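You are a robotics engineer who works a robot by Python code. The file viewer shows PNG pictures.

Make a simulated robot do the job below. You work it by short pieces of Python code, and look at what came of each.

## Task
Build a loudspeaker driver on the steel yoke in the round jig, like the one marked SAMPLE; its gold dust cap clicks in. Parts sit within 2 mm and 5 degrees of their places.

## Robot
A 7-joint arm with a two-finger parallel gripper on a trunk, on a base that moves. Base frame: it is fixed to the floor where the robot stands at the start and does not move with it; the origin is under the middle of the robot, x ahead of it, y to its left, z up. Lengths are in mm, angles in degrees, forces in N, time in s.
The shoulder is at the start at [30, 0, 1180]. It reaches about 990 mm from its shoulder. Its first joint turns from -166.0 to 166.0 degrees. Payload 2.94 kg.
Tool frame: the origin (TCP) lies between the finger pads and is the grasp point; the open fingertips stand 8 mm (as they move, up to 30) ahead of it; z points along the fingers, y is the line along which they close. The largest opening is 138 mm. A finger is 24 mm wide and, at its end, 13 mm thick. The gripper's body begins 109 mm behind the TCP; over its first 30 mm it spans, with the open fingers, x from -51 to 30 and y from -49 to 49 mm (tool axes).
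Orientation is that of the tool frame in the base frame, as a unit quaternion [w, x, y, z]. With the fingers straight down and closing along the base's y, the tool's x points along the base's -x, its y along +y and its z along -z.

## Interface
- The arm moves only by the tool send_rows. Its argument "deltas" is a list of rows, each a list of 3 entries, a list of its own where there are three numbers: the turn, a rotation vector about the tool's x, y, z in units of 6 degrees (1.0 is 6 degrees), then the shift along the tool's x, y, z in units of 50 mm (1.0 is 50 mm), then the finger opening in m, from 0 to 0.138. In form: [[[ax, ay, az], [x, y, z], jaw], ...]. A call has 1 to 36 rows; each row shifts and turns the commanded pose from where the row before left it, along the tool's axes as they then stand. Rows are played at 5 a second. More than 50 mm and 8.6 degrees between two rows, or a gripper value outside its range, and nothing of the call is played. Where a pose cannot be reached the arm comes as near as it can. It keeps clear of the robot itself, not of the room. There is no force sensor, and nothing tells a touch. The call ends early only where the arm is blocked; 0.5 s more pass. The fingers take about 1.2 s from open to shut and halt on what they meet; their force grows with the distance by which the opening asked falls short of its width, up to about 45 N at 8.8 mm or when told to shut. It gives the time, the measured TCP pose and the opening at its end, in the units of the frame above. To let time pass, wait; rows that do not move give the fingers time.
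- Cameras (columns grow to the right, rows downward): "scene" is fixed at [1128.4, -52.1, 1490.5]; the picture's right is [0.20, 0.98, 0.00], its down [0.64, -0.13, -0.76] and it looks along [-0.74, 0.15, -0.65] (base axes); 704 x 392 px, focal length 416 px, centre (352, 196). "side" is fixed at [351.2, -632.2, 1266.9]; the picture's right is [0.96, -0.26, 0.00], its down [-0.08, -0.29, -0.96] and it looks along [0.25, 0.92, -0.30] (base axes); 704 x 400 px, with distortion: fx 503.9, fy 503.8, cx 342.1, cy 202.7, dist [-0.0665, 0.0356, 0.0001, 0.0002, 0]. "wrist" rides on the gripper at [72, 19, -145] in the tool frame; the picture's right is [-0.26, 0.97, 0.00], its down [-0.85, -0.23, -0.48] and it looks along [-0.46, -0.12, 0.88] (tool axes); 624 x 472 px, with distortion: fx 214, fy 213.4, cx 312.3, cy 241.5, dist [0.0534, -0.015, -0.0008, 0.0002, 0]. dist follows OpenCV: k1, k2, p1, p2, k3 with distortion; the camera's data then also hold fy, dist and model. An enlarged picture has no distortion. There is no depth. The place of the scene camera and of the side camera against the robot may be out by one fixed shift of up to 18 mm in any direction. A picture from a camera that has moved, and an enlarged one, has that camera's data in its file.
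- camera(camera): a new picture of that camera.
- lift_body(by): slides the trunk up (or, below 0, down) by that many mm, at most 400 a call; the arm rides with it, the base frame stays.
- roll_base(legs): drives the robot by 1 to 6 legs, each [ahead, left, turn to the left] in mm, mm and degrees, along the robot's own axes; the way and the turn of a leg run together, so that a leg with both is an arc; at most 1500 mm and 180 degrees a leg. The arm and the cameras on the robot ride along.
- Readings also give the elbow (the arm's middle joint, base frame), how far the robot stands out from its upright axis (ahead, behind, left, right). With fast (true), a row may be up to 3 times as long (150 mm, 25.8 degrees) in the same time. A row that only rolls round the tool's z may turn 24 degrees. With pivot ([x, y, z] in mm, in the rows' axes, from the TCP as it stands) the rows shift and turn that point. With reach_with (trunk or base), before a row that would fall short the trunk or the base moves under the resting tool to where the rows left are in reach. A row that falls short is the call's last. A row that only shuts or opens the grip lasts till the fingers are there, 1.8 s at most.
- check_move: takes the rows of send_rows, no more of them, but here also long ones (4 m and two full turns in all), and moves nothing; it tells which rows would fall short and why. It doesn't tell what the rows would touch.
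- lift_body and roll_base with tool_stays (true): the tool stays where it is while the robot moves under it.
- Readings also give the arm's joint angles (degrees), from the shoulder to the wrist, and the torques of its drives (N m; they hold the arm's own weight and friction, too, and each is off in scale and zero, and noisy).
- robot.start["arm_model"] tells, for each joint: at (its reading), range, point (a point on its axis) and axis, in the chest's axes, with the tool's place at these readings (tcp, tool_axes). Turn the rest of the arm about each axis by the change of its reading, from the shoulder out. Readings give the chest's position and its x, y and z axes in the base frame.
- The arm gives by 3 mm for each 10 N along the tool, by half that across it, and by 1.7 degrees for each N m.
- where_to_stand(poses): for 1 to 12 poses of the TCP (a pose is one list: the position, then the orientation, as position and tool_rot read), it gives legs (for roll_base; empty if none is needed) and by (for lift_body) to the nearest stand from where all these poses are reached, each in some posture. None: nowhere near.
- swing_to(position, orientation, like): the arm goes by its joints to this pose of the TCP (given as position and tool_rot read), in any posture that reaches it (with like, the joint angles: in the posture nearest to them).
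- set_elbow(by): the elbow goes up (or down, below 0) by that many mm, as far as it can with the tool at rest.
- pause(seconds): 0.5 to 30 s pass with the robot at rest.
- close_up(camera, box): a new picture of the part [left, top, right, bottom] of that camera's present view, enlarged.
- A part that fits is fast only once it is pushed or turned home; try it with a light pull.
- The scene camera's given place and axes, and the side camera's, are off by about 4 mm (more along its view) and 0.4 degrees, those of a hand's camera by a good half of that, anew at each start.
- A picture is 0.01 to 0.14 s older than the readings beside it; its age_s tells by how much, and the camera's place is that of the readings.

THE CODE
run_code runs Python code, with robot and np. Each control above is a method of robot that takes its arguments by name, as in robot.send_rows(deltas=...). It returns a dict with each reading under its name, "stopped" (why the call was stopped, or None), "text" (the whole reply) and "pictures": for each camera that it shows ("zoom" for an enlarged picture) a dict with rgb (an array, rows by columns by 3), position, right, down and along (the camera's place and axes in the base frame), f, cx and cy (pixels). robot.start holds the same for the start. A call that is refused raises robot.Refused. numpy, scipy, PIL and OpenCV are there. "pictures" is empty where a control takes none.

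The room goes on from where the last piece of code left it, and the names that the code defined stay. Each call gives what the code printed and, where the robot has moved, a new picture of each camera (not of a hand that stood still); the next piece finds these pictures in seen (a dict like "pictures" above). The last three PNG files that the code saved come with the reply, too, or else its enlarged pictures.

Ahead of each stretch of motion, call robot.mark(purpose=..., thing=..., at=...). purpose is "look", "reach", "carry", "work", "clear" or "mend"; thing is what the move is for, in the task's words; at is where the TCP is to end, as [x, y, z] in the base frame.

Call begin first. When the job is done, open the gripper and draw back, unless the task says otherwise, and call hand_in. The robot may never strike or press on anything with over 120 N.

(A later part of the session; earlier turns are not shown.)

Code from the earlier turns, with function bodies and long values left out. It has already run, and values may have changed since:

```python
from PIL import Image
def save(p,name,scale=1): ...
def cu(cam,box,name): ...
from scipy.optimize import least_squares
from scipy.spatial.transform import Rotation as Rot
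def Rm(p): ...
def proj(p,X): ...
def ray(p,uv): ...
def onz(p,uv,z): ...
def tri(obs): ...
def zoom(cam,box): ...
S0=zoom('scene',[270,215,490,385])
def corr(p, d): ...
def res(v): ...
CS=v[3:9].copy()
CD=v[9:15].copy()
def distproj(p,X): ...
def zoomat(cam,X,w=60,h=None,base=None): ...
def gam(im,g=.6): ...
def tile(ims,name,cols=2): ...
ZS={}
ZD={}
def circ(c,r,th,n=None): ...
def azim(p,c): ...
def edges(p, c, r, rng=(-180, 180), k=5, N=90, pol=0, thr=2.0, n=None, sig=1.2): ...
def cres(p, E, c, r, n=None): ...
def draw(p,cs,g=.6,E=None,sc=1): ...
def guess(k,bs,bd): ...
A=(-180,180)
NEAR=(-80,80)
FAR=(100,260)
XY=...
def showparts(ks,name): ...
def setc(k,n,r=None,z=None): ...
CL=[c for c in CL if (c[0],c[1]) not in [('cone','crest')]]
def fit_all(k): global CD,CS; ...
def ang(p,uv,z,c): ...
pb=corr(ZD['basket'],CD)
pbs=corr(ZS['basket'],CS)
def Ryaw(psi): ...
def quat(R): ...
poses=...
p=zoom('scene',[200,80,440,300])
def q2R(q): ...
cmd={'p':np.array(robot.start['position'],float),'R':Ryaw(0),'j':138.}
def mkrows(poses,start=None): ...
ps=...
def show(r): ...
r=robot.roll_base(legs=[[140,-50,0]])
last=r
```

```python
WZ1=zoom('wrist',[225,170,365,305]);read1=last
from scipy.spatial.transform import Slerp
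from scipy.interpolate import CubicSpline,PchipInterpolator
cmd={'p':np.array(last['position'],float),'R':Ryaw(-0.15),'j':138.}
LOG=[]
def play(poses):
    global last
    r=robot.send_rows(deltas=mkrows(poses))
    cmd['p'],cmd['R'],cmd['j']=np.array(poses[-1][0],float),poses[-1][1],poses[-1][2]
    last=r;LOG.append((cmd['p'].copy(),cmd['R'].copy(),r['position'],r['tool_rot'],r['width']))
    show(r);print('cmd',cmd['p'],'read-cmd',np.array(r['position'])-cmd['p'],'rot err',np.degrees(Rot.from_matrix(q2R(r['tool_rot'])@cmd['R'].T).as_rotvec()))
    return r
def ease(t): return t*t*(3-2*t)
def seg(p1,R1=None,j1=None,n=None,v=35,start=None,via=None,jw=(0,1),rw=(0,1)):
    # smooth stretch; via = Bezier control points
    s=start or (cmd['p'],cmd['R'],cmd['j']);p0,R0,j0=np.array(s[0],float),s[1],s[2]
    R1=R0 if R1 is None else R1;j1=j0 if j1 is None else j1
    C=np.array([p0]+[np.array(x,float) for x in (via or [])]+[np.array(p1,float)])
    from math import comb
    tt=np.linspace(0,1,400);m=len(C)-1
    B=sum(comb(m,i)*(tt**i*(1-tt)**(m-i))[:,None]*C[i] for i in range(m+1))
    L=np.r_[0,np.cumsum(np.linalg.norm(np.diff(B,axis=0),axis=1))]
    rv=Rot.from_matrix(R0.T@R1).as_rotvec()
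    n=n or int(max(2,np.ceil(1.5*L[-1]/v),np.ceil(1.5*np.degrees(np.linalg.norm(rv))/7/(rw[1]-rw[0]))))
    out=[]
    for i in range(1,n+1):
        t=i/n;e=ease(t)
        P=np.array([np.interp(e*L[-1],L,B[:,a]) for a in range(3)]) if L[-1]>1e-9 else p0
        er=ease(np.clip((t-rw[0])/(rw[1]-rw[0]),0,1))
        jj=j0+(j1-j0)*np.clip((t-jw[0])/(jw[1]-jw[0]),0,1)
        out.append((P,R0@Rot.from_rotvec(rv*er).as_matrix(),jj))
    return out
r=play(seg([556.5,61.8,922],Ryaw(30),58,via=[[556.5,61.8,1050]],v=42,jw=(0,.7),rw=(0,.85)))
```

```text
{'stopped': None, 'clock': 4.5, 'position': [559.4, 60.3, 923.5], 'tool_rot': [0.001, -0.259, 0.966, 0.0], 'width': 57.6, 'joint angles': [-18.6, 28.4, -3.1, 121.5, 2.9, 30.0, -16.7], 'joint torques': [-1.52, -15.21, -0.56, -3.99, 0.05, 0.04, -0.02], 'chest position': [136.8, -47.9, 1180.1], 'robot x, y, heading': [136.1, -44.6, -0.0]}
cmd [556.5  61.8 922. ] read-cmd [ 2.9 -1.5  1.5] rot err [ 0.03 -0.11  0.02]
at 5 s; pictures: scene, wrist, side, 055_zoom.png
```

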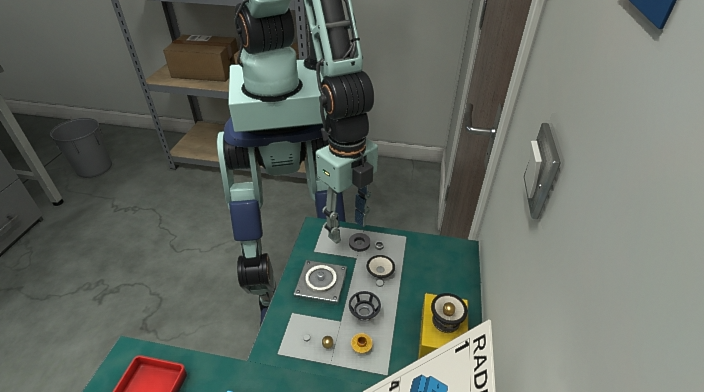

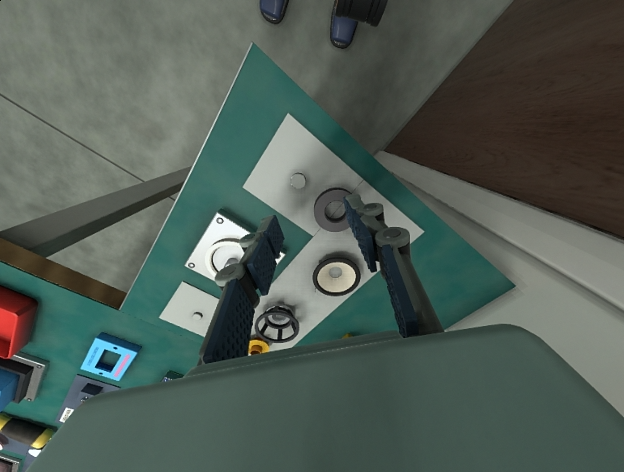

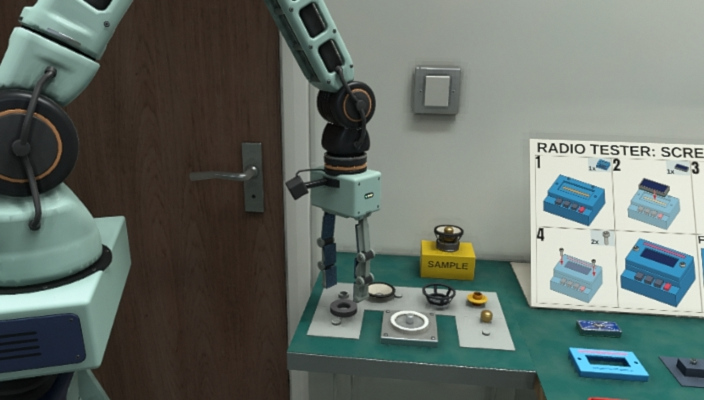

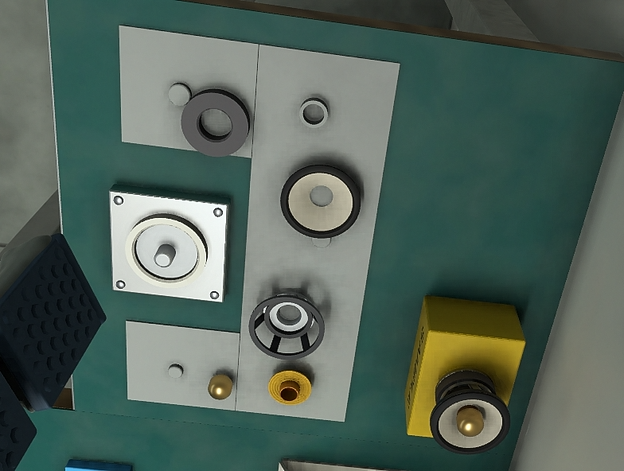

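```python
a=zoom('scene',[305,200,405,262]);b=zoom('side',[305,265,395,330]);w=zoom('wrist',[240,150,400,300])
tile([gam(a['rgb']),gam(b['rgb'])],'a.png');Image.fromarray(gam(w['rgb'])).resize((1248,942),Image.LANCZOS).save('b.png')
s1=zoom('scene',[270,215,490,385]);tile([S0['rgb'],s1['rgb']],'c.png')
print({k:v for k,v in w.items() if k!='rgb'})
```

```text
{'position': array([ 486. ,   42.4, 1068.9]), 'right': array([-0.26,  0.97, -0.  ]), 'down': array([0.85, 0.23, 0.48]), 'along': array([ 0.46,  0.12, -0.88]), 'f': 675.5, 'cx': 288.1, 'cy': 286.6, 'age_s': 0.031}
at 5 s; pictures: a.png, b.png, c.png
```

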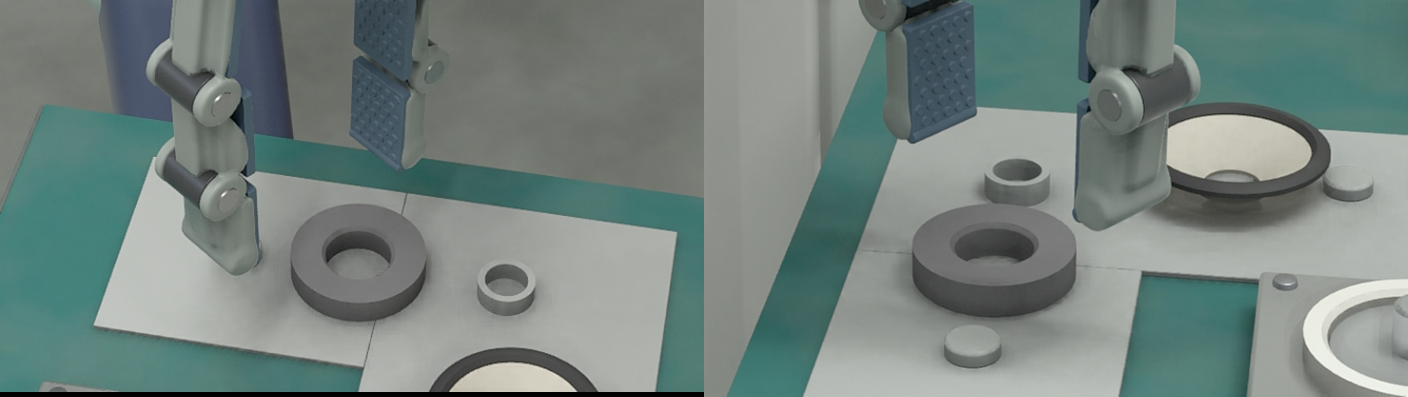

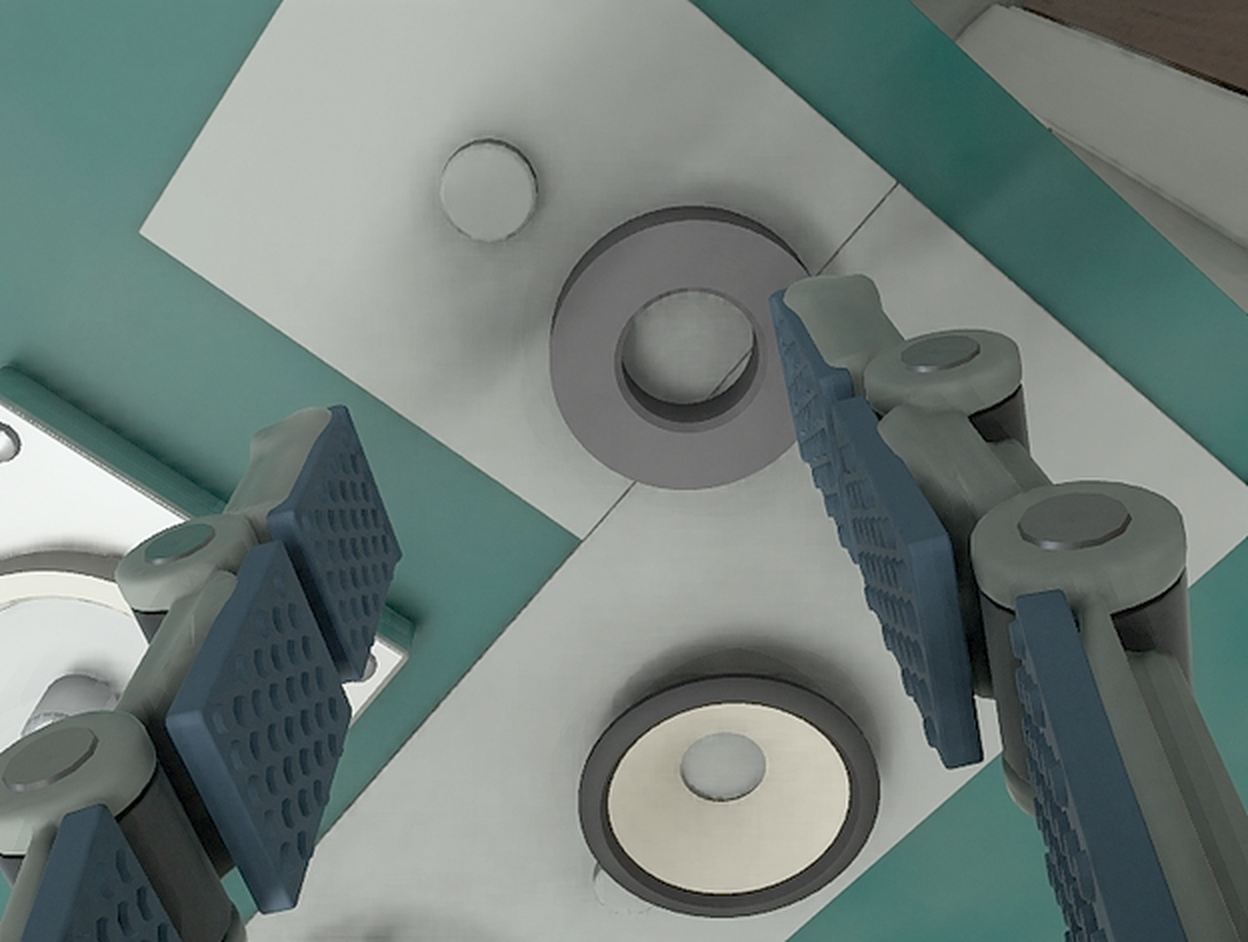

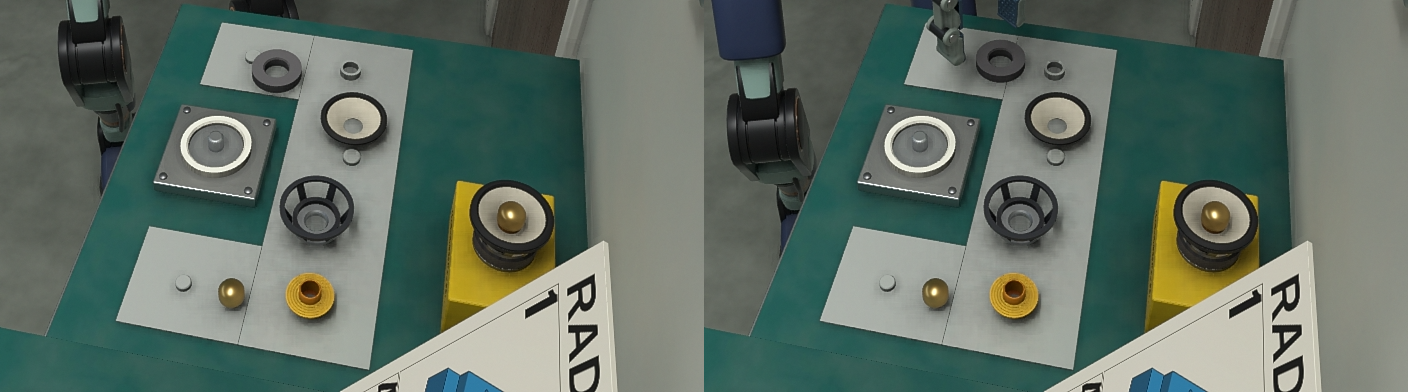

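```python
def getc(k,n):
    for c in CL:
        if c[0]==k and c[1]==n: return c[2],c[3]
def fixed(X,w=64):
    return corr(zoomat('scene',X,w),CS),corr(zoomat('side',X,w),CD)
def fitobj(views,c0,spec,ks=(10,5,3),tilt=False,n0=(0,0),fixz=False,verbose=True,thr=1.5):
    # spec: list of (r, dz, [range per view or None], pol)
    v=np.r_[c0,n0].astype(float)
    def cen(v,dz): return v[:3]+Rot.from_rotvec([-v[4],v[3],0]).apply([0,0,dz])
    for k in ks:
        obs=[]
        for s in spec:
            for p,rg in zip(views,s[2]):
                if rg is None: continue
                E=edges(p,cen(v,s[1]),s[0],rg,k=k,pol=s[3] if len(s)>3 else 0,thr=thr,n=v[3:5])
                if len(E): obs.append((p,E,s))
        v0=v.copy()
        def f(u):
            return np.concatenate([cres(p,E,cen(u,s[1]),s[0],u[3:5])/.1 for p,E,s in obs]+[(u-v0)/np.array([5,5,1e-3 if fixz else 5,.1 if tilt else 1e-6,.1 if tilt else 1e-6])])
        so=least_squares(f,v,loss='cauchy' if k<8 else 'soft_l1',x_scale=[1,1,1,.02,.02]);v=so.x
    if verbose: print('fit',v[:3],'tilt deg',np.degrees(v[3:5]),'med',round(np.median(np.abs(so.fun))*.1,3),'n',len(so.fun),'inl',round((np.abs(so.fun)<2).mean(),2))
    ims=[draw(p,[(cen(v,s[1]),s[0],v[3:5]) for s in spec]) for p in views]
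    return v,ims
pa,pb=corr(a,CS),corr(b,CD)
m0=tri([(pa,(358,252)),(pb,(290,244))])[0];print(m0)
vs=fixed(m0-[0,0,4])
MAG=[(22.24,0,[A,A]),(12.0,0,[A,A]),(10.85,-1.4,[FAR,FAR])]
v,ims=fitobj(vs,m0,MAG);XY['magnet']=list(v[:2])
# wrist camera pose
Wfull=robot.camera(camera='wrist')['pictures']['wrist']
def wz(X,w,d=np.zeros(6),base=None):
    b=corr(base or Wfull,d);u,vv=distproj(b,X);h=w*472/624
    bx=[float(u-w/2),float(vv-h/2),float(u+w/2),float(vv+h/2)]
    return zoom('wrist',bx)
wv={k:wz([*XY[k],868],104) for k in ['magnet','cone','basket','pole']}
ims+= [draw(wv[k],[([*XY[k],c[3]],c[2]) for c in CL if c[0]==k and c[1] in('top','in','rim','jig_out')]) for k in wv]
tile(ims,'a.png')
```

```text
[548.23  81.55 865.78]
fit [548.42  81.58 865.8 ] tilt deg [-0. -0.] med 0.082 n 434 inl 0.81
at 5 s; pictures: a.png
```

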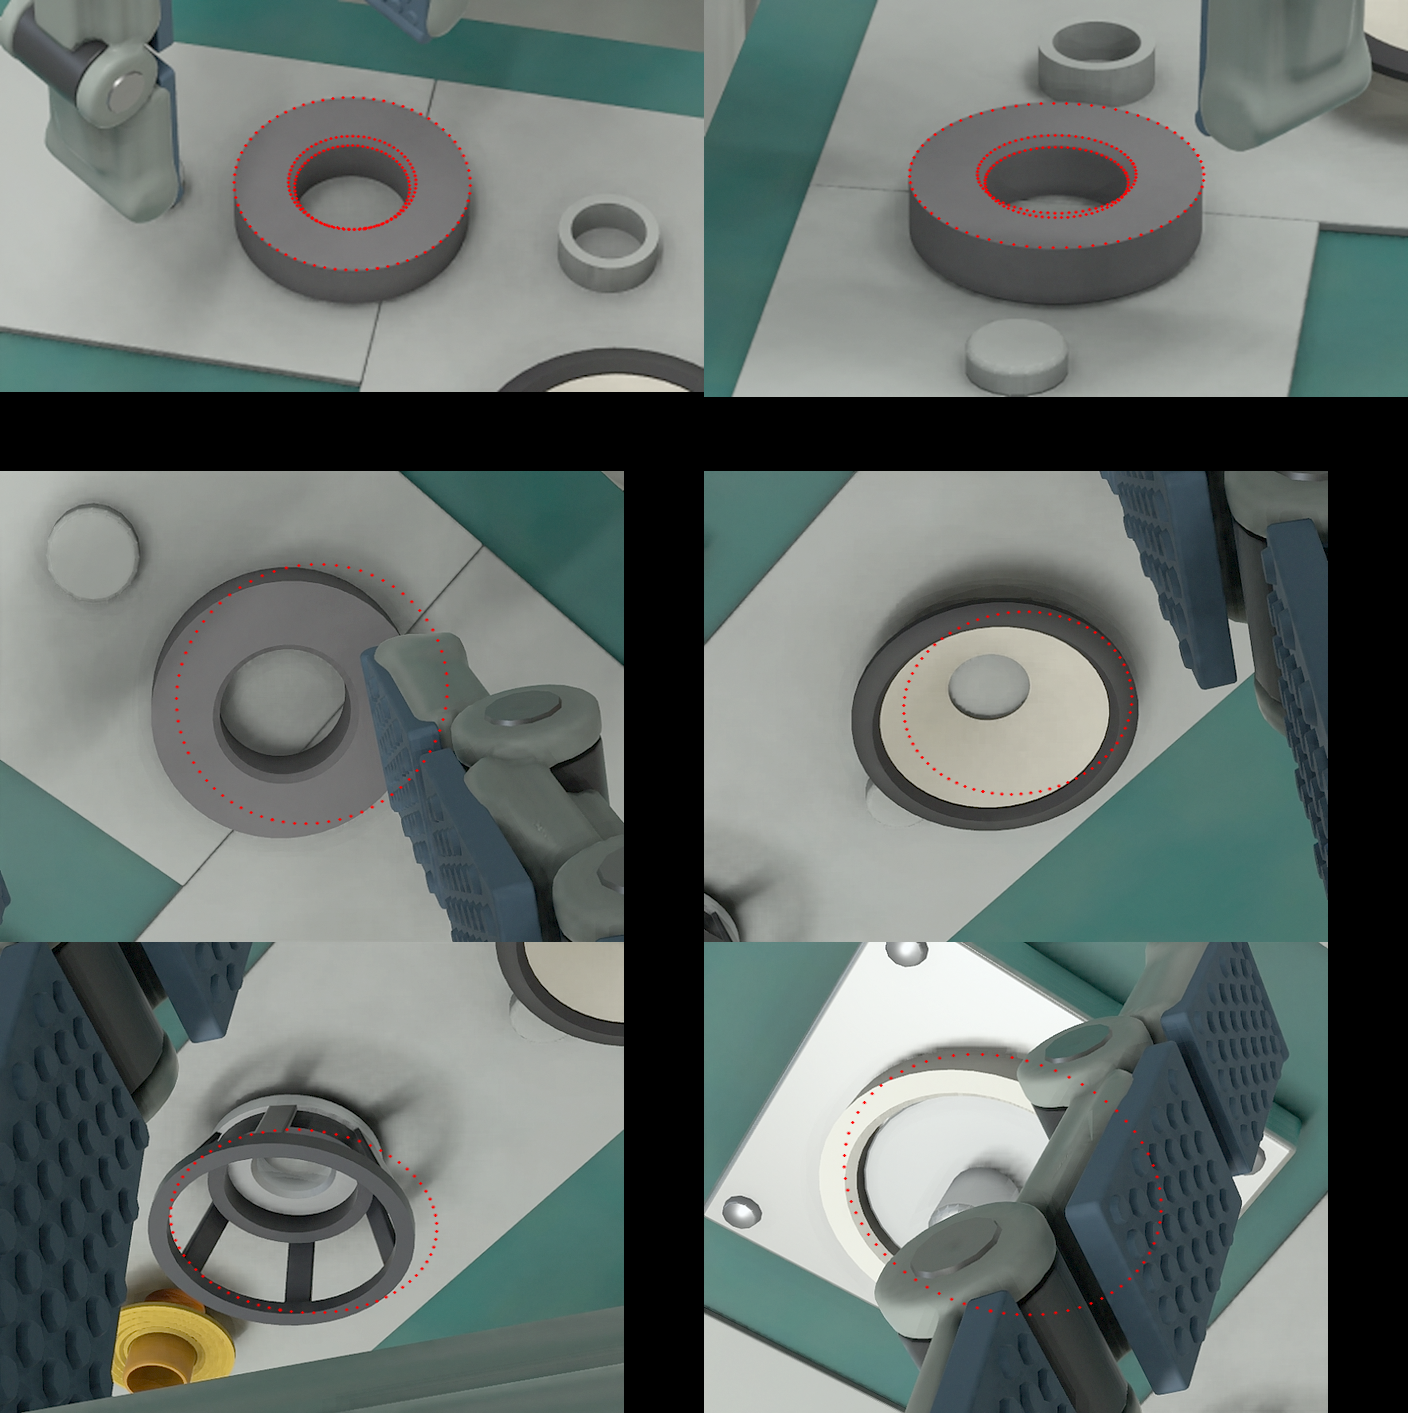

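```python
def pnp(items,d0,ks=(12,6,3),verbose=True):
    # items: (picture, centre, r, range)
    d=np.array(d0,float)
    for k in ks:
        obs=[]
        for p,c,r,rg in items:
            q=corr(p,d);E=edges(q,c,r,rg,k=k,thr=2);p['_sm1.2']=q['_sm1.2']
            if len(E): obs.append((p,E,c,r))
        dd=d.copy()
        f=lambda u:np.concatenate([cres(corr(p,u),E,c,r)/.1 for p,E,c,r in obs]+[(u-dd)/np.array([3,3,3,.2,.2,.2])])
        so=least_squares(f,d,loss='cauchy' if k<8 else 'soft_l1',x_scale=[1,1,1,.2,.2,.2]);d=so.x
    if verbose: print('pnp',d,'med',round(np.median(np.abs(so.fun))*.1,3),'inl',round((np.abs(so.fun)<2).mean(),2))
    return d
def item(p,k,n,rg=A):
    r,z=getc(k,n);return (p,np.array([*XY[k],z]),r,rg)
its=[item(wv['magnet'],'magnet','top',(-180,180)),item(wv['magnet'],'magnet','ch'),item(wv['cone'],'cone','in'),item(wv['basket'],'basket','rim',FAR),item(wv['basket'],'basket','rimin',NEAR),item(wv['pole'],'pole','jig_out',(-20,80))]
d0=np.r_[4.2*Wfull['right']-2.7*Wfull['down'],0,0,0]
dW=pnp(its,d0)
tile([draw(corr(wv[k],dW),[(i[1],i[2]) for i in its if i[0] is wv[k]]) for k in wv],'a.png')
fw=[zoom('wrist',[205,200,309,279]),zoom('wrist',[325,175,429,254])]
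fs=[corr(zoomat('scene',X,64),CS) for X in ([576,32,915],[542,94,915])]
fd=[corr(zoomat('side',X,70),CD) for X in ([576,32,915],[542,94,915])]
tile([gam(p['rgb']) for p in fw],'b.png');tile([gam(p['rgb']) for p in fs+fd],'c.png')
```

```text
pnp [-2.79  2.42 -1.39  0.25  0.09  0.19] med 0.034 inl 0.93
at 5 s; pictures: a.png, b.png, c.png
```

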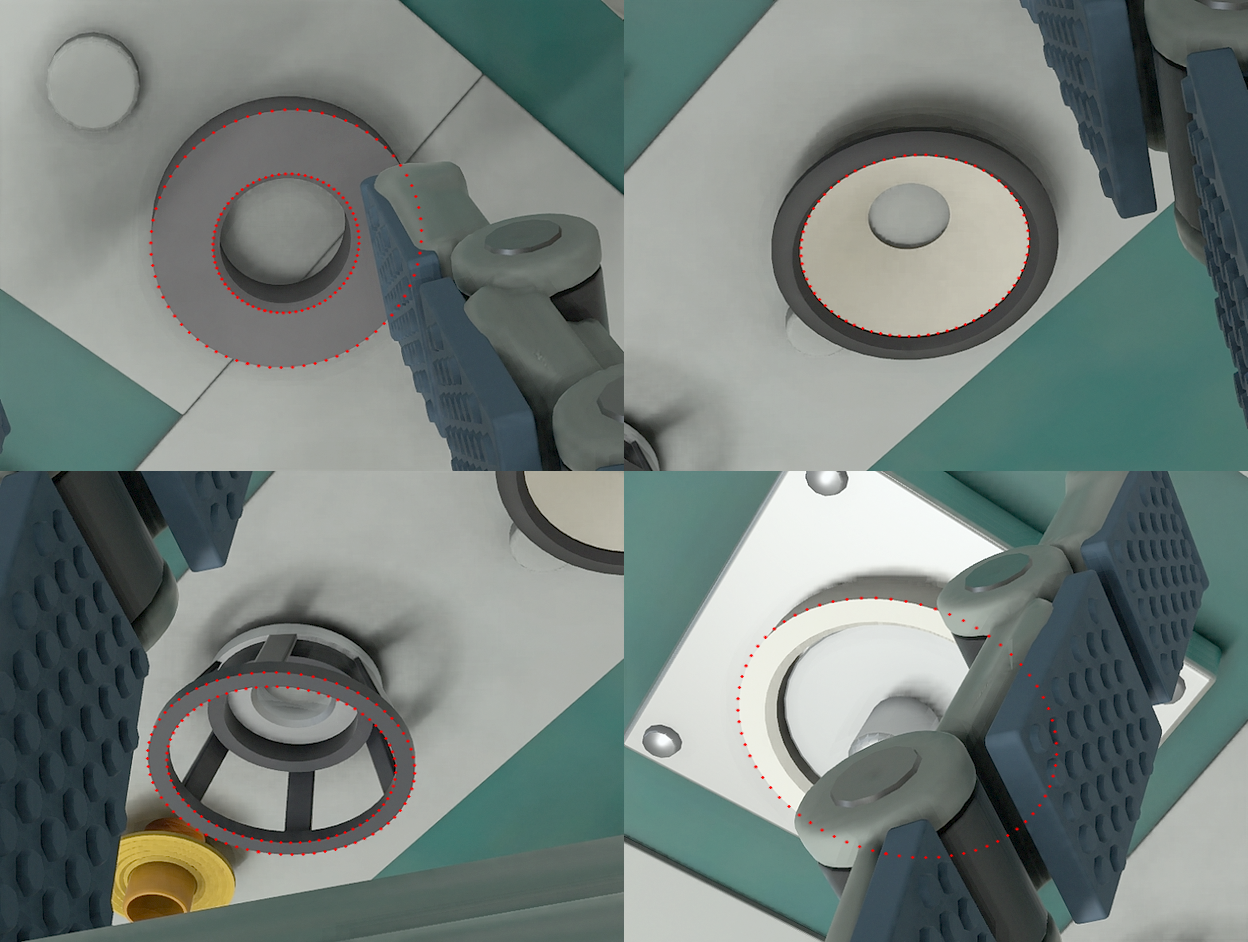

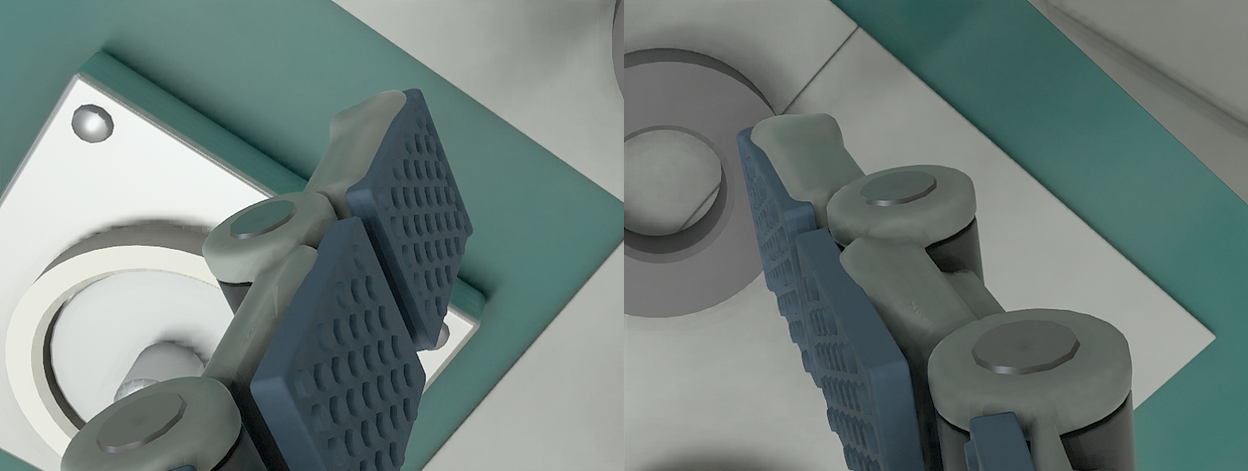

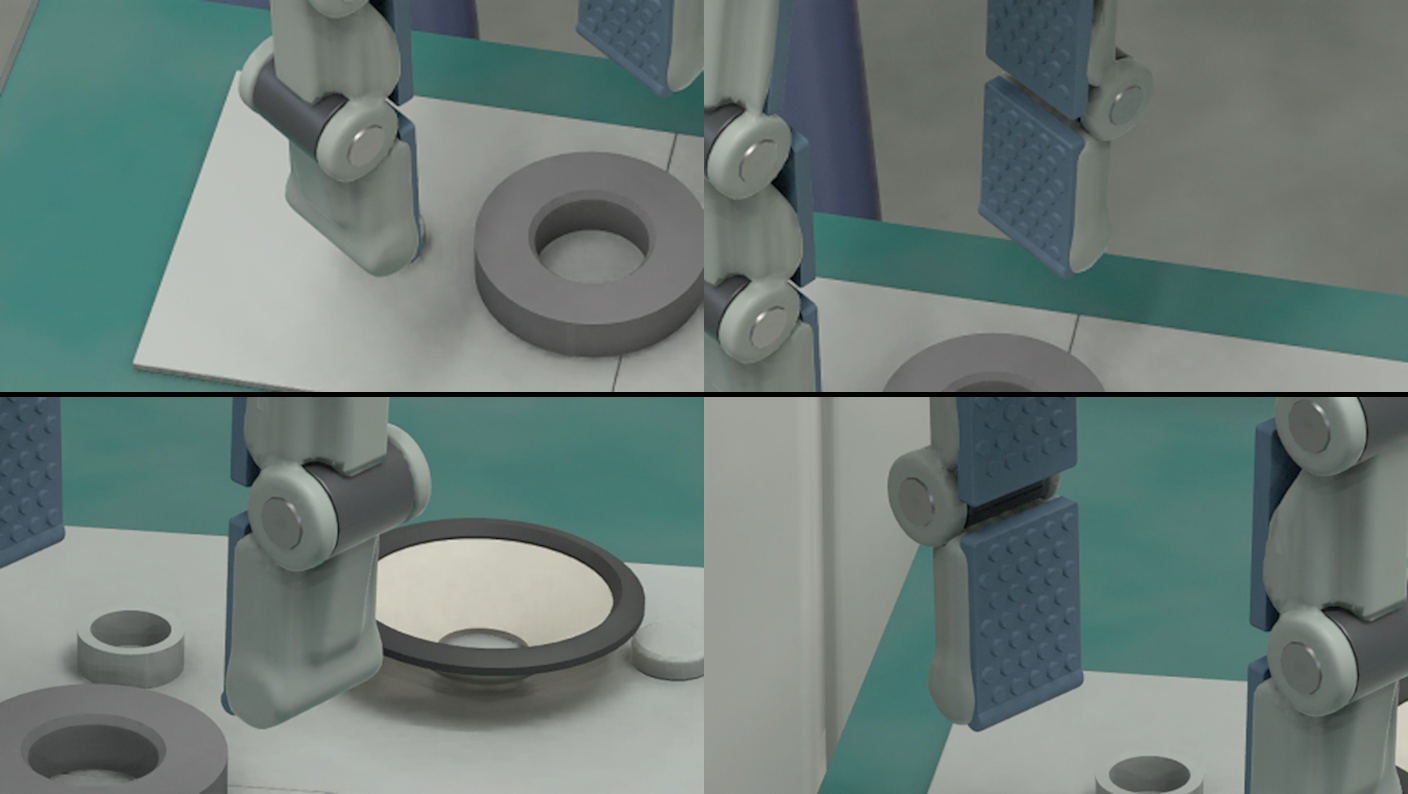

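```python
fwc=[corr(p,dW) for p in fw]
pm,e1=tri([(fd[0],(282,125)),(fwc[0],(262,218))]);pp,e2=tri([(fd[1],(211,105)),(fwc[1],(274,186))])
qm=onz(fs[0],(367,148),pm[2]);qp=onz(fs[1],(424,104),pp[2])
c1,e3=tri([(fs[1],(275,213)),(fd[1],(272,334)),(fwc[1],(114,131))]);c2,e4=tri([(fs[1],(362,277)),(fd[1],(379,285))])
c3,e5=tri([(fd[0],(226,316)),(fwc[0],(420,89))]);c4,e6=tri([(fs[0],(419,262)),(fwc[0],(473,234))])
print(e1,e2,e3,e4,e5,e6)
Rr=q2R(last['tool_rot']);pr=np.array(last['position'])
for nm,X in zip(['pin-y+x','pin+y+x','pin-y-x','pin+y-x','pad+y+x','pad+y-x','pad-y+x','pad-y-x'],[pm,pp,qm,qp,c1,c2,c3,c4]): print(nm,X,Ryaw(30).T@(X-pr))
print('pins centre',(pm+pp+qm+qp)/4,'pads centre',(c1+c2+c3+c4)/4,'read',pr)
Wc=corr(Wfull,dW);print('cam in read tool frame',Rr.T@(Wfull['position']-pr),Rr.T@(Wc['position']-pr))
r=robot.camera(camera='wrist');print(r.get('position'),r['pictures']['wrist']['position'])
```

```text
[0.13900841118128338, 0.13900841118118742] [0.04265200295401989, 0.04265200295406477] [0.11199898171345145, 0.38571988866504303, 0.36084808471260504] [0.161725536227204, 0.16172553622712635] [0.06605332708718163, 0.06605332708703385] [0.6241373120306547, 0.6241373120307012]
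pin-y+x [560.81  20.49 934.77] [ 18.69 -35.18 -11.27]
pin+y+x [518.41  93.41 934.62] [ 18.94  49.17 -11.12]
pin-y-x [584.29  33.79 934.77] [ -8.3  -35.4  -11.27]
pin+y-x [541.11 107.16 934.62] [ -7.59  49.73 -11.12]
pad+y+x [526.19  82.99 897.92] [17.42 36.25 25.58]
pad+y-x [546.77  95.05 898.4 ] [-6.44 36.41 25.1 ]
pad-y+x [556.2   32.82 896.98] [ 16.52 -22.2   26.52]
pad-y-x [577.19  44.18 896.86] [ -7.34 -22.85  26.64]
pins centre [551.15  63.71 934.69] pads centre [551.59  63.76 897.54] read [559.4  60.3 923.5]
cam in read tool frame [  72.23   21.15 -145.55] [  73.44   24.64 -144.17]
None [ 486.    42.4 1068.9]
at 5 s; pictures: none, as the robot has not moved
```

```python
OFF=np.array([551.2,63.7,924.5])-cmd['p']   # world minus commanded
def tipadv(w): return 30-100*(1-np.sqrt(1-((w/2-6)/100)**2))
def fingers(guess=None,w=None,psi=30.,ks=(9,5,3),name=None,R=None):
    w=w or last['width'];R=cmd['R'] if R is None else R
    O=cmd['p']+OFF if guess is None else np.array(guess)
    c0=O+R@[0,0,tipadv(w)-37.5];hs=w/2+13.4
    def pins(u):
        Q=Rot.from_rotvec([0,0,u[4]]).as_matrix()@R@Rot.from_rotvec([u[5],0,0]).as_matrix()
        return Q,[(u[:3]+Q@[sx*13.45,sy*u[3],0],sx) for sx in(-1,1) for sy in(-1,1)]
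    u=np.r_[c0,hs,0,0]
    Q,P=pins(u)
    pics=[corr(zoomat('scene',X,64),CS) if sx<0 else corr(zoomat('side',X,66),CD) for X,sx in P]
    def nn(Q):
        a=Q[:,0];h=np.hypot(a[0],a[1]);return np.arctan2(h,a[2])*a[:2]/h
    for k in ks:
        Q,P=pins(u)
        Es=[edges(p,X,4.15,A,k=k,N=60,thr=1.2,n=nn(Q)) for p,(X,sx) in zip(pics,P)]
        u0=u.copy()
        def f(u):
            Q,P=pins(u)
            return np.concatenate([cres(p,E,X,4.15,nn(Q))/.15 for p,E,(X,sx) in zip(pics,Es,P) if len(E)]+[(u-u0)/np.array([3,3,3,1,.01,.01])])
        so=least_squares(f,u,loss='cauchy',x_scale=[1,1,1,1,.02,.02]);u=so.x
    Q,P=pins(u)
    ims=[]
    for p,(X,sx) in zip(pics,P):
        im=draw(p,[(X,4.15,nn(Q))]);ims.append(im[96:296,226:478])
    tip=u[:3]+Q@[0,0,37.5]
    print('fingers: tip centre',tip,'gap',round(2*(u[3]-13.4),2),'dyaw,roll',np.degrees(u[4:]),'inl',round((np.abs(so.fun)<2).mean(),2),'OFF now',tip-Q@[0,0,tipadv(w)]-cmd['p'])
    if name: tile(ims,name,4)
    return tip,u,ims
tip,u,ims=fingers(name='a.png')
```

```text
fingers: tip centre [551.21  63.56 897.19] gap 57.48 dyaw,roll [ 0.14 -0.11] inl 0.9 OFF now [-5.26  1.71  2.56]
at 5 s; pictures: a.png
```

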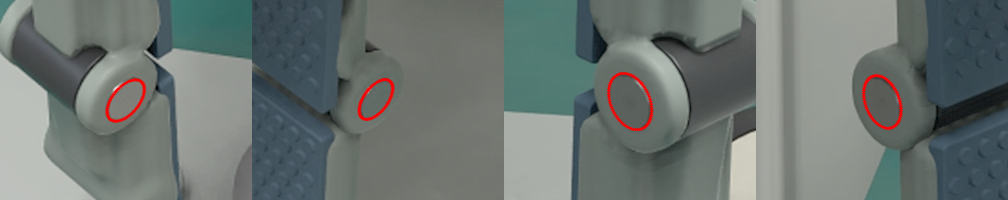

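```python
OFF=np.array([-5.26,1.71,2.56])
def cmd_for(xy,tipz,w): return np.array([xy[0],xy[1],tipz+tipadv(w)])-OFF
g=cmd_for(XY['magnet'],860.6,44.5);print(g)
robot.mark(purpose='reach',thing='magnet ring',at=[float(x) for x in g])
r=play(seg(g,via=[[g[0],g[1],920],[g[0],g[1],912]],n=7))
tip,u,ims=fingers(name='a.png')
vs=fixed([*XY['magnet'],862]);v,ims=fitobj(vs,[*XY['magnet'],865.8],MAG,ks=(6,3));tile(ims,'b.png')
```

```text
[553.68  79.87 886.71]
{'stopped': None, 'clock': 6.4, 'position': [556.0, 79.2, 887.3], 'tool_rot': [0.001, -0.259, 0.966, 0.0], 'width': 57.6, 'joint angles': [-20.7, 33.6, -2.5, 121.0, 3.1, 25.3, -14.3], 'joint torques': [-0.9, -15.73, -0.3, -3.34, 0.13, -0.1, -0.07], 'chest position': [136.9, -47.9, 1180.1], 'robot x, y, heading': [136.1, -44.6, -0.0]}
cmd [553.68  79.87 886.71] read-cmd [ 2.32 -0.67  0.59] rot err [ 0.03 -0.11  0.02]
fingers: tip centre [548.3   81.86 862.15] gap 57.83 dyaw,roll [-0.05  0.12] inl 0.83 OFF now [-5.42  2.05  2.81]
fit [548.32  81.58 865.67] tilt deg [ 0. -0.] med 0.036 n 392 inl 0.9
at 6 s; pictures: scene, wrist, side, a.png, b.png
```

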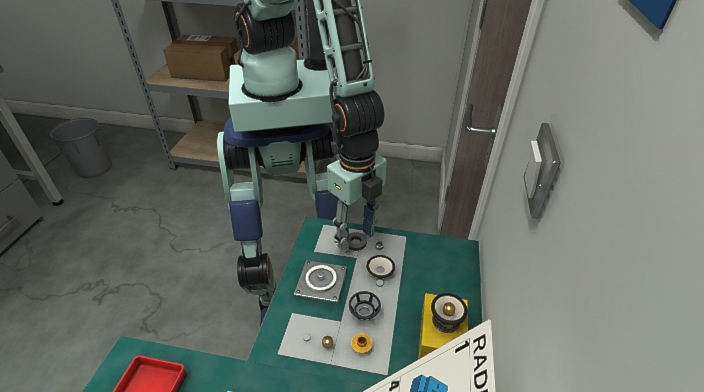

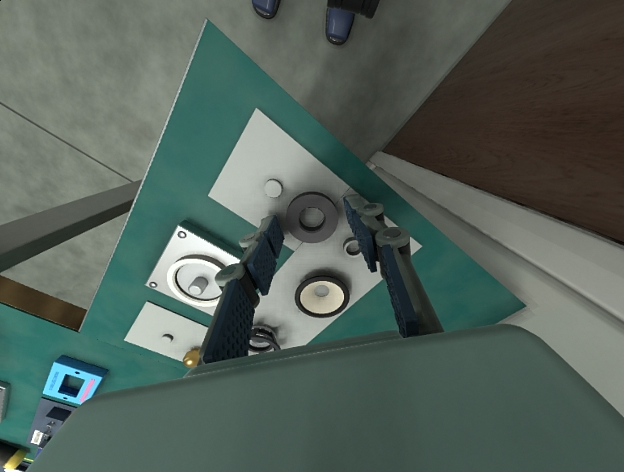

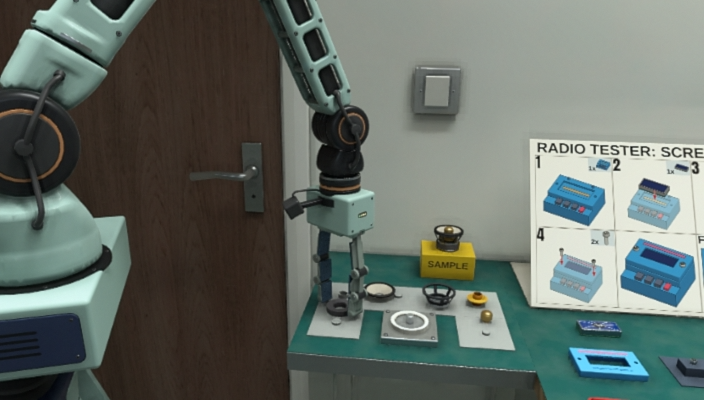

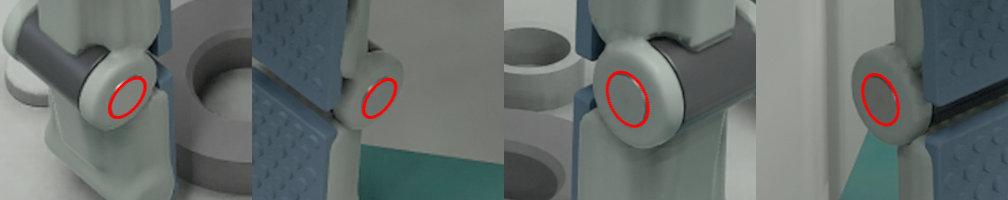

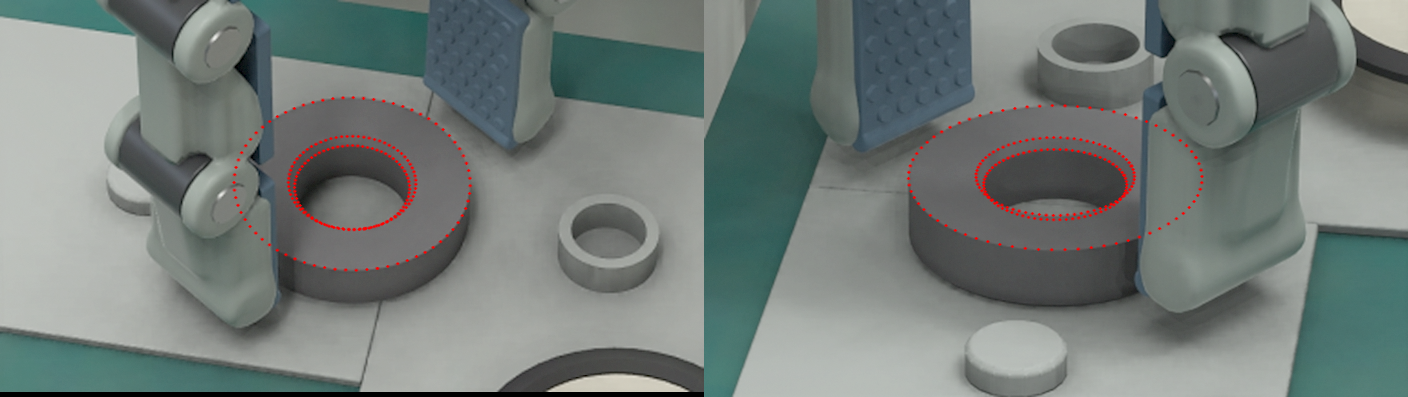

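```python
OFF=np.array([-5.42,2.05,2.81])
p=cmd['p']+[0,-0.2,-0.7];R=cmd['R']
r=play([(p,R,50),(p,R,44),(p,R,39)])
tip,u,ims=fingers(name='a.png')
vs=fixed([*XY['magnet'],862]);v,ims=fitobj(vs,[*XY['magnet'],865.8],MAG,ks=(6,3),tilt=True);tile(ims,'b.png')
```

```text
{'stopped': None, 'clock': 7.8, 'position': [555.9, 79.2, 887.4], 'tool_rot': [0.001, -0.259, 0.966, 0.0], 'width': 45.0, 'joint angles': [-20.7, 33.6, -2.5, 121.0, 3.1, 25.3, -14.3], 'joint torques': [-1.3, -15.45, -0.51, -3.57, 0.12, -0.01, -0.08], 'chest position': [136.8, -48.0, 1180.1], 'robot x, y, heading': [136.1, -44.6, -0.0]}
cmd [553.68  79.67 886.01] read-cmd [ 2.22 -0.47  1.39] rot err [ 0.03 -0.11  0.02]
fingers: tip centre [548.22  82.55 861.29] gap 43.99 dyaw,roll [ 0.16 -0.05] inl 0.74 OFF now [-5.45  2.86  3.91]
fit [548.08  81.97 865.7 ] tilt deg [ 0.06 -0.08] med 0.041 n 340 inl 0.86
at 8 s; pictures: scene, wrist, side, a.png, b.png
```

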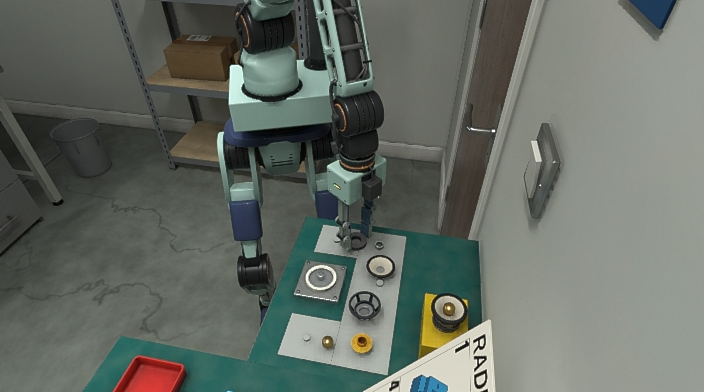

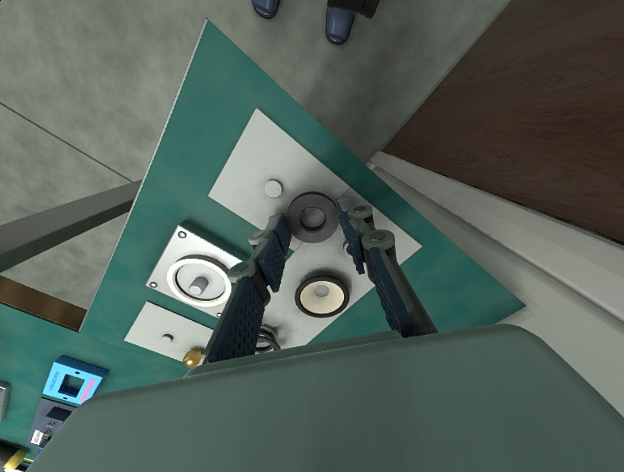

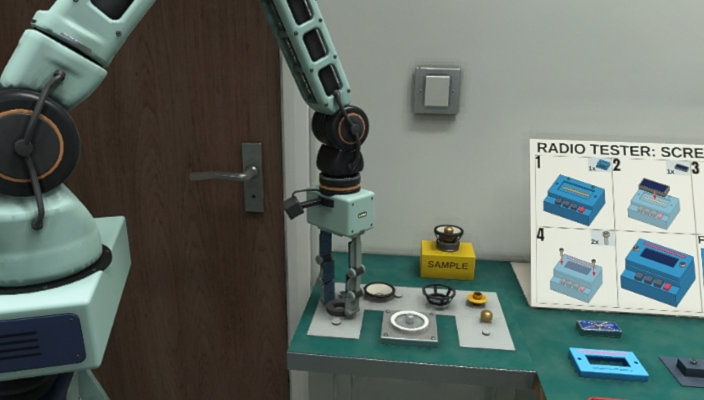

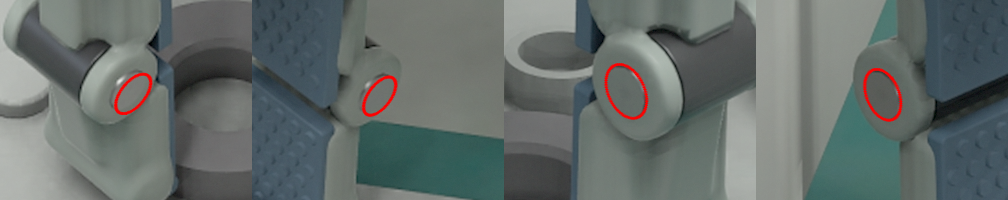

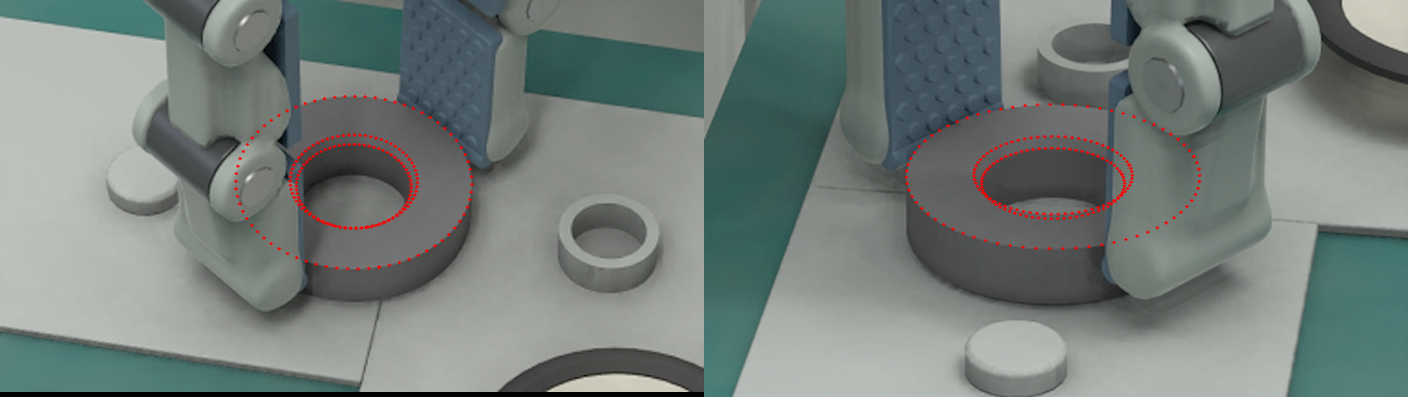

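```python
J=np.array(XY['pole'])
hold=np.array([548.08-553.68,81.97-79.87,865.7-886.7])  # magnet top centre minus commanded
g=np.array([*J,897.0])-hold
robot.mark(purpose='carry',thing='magnet ring',at=[float(g[0]),float(g[1]),901.0])
p0=cmd['p']
r=play(seg(g,via=[p0+[0,0,45],p0+[0,0,55],g+[0,0,25]],n=10))
vs=fixed(g+hold-[0,0,10],72);v,ims=fitobj(vs,g+hold,MAG,tilt=True);tile(ims,'b.png');print('err',v[:2]-J)
```

```text
{'stopped': None, 'clock': 10.3, 'position': [642.5, -5.9, 919.0], 'tool_rot': [0.0, -0.259, 0.966, 0.0], 'width': 45.0, 'joint angles': [-7.6, 36.1, -2.8, 107.2, 2.7, 36.6, -26.9], 'joint torques': [-1.02, -18.14, -0.85, -4.89, 0.0, -0.09, -0.06], 'chest position': [136.9, -47.9, 1180.1], 'robot x, y, heading': [136.1, -44.6, -0.0]}
cmd [640.94  -6.13 918.  ] read-cmd [1.56 0.23 1.  ] rot err [0.   0.   0.02]
fit [633.32  -2.39 896.32] tilt deg [ 0.04 -0.03] med 0.037 n 385 inl 0.9
err [-2.03  1.64]
at 10 s; pictures: scene, wrist, side, b.png
```

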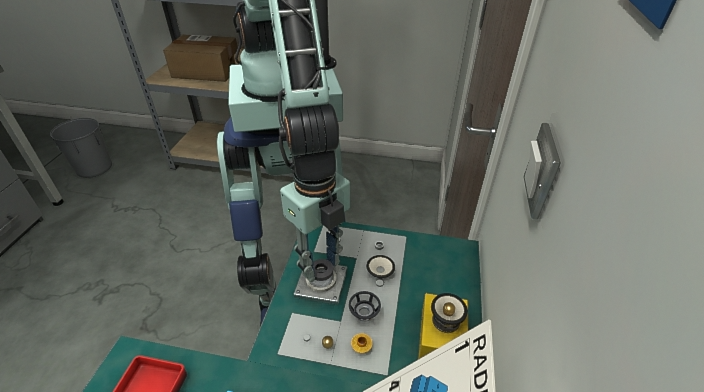

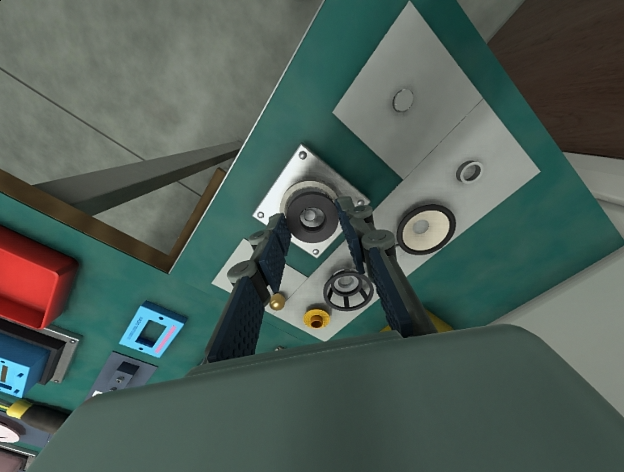

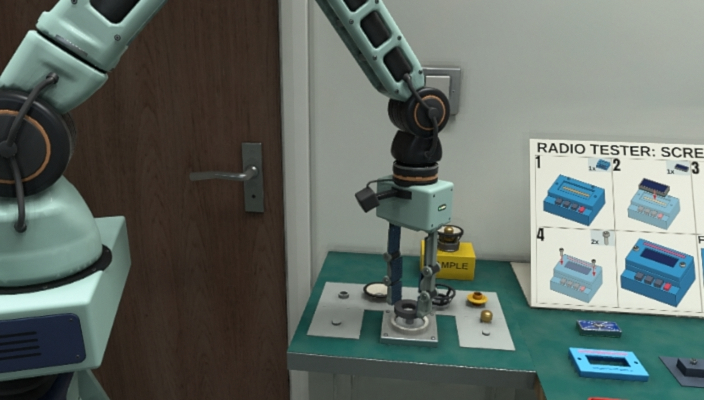

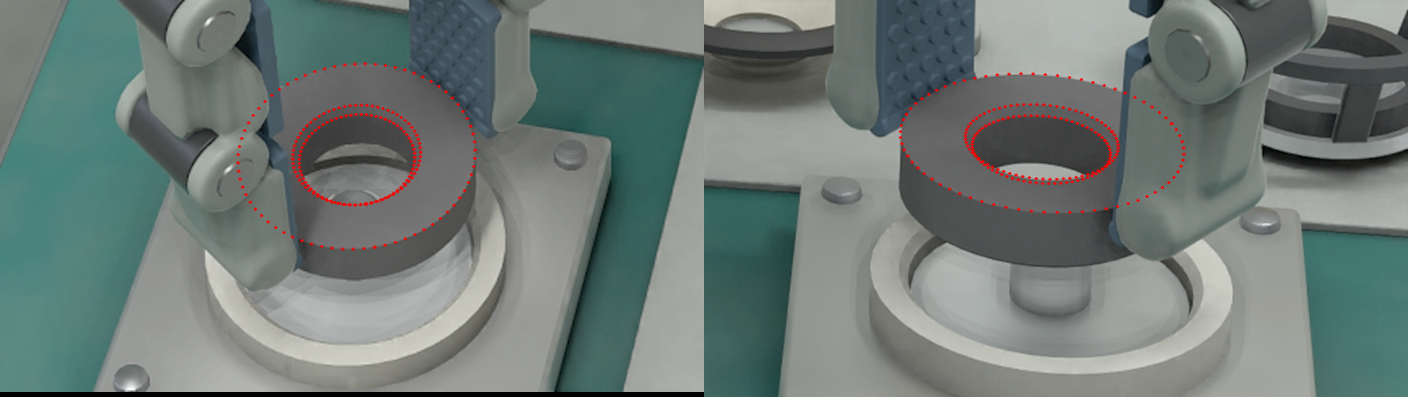

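```python
hold=v[:3]-cmd['p']
g=np.array([*J,884.8])-hold
r=play(seg(g,via=[[g[0],g[1],cmd['p'][2]-2]],n=4))
vs=fixed(g+hold-[0,0,6],72);v,ims=fitobj(vs,g+hold,MAG,tilt=True,ks=(7,4,3));tile(ims,'b.png');print('err',v[:2]-J)
```

```text
{'stopped': None, 'clock': 11.6, 'position': [644.4, -6.3, 906.9], 'tool_rot': [0.001, -0.259, 0.966, 0.0], 'width': 45.0, 'joint angles': [-7.3, 37.7, -2.6, 106.8, 2.7, 35.4, -27.2], 'joint torques': [-1.67, -18.24, -0.55, -4.95, 0.08, -0.1, -0.02], 'chest position': [136.8, -47.9, 1180.1], 'robot x, y, heading': [136.1, -44.6, -0.0]}
cmd [642.97  -7.77 906.48] read-cmd [1.43 1.47 0.42] rot err [ 0.03 -0.11  0.02]
fit [635.97  -4.   884.66] tilt deg [-0.1   0.18] med 0.04 n 388 inl 0.87
err [0.63 0.03]
at 12 s; pictures: scene, wrist, side, b.png
```

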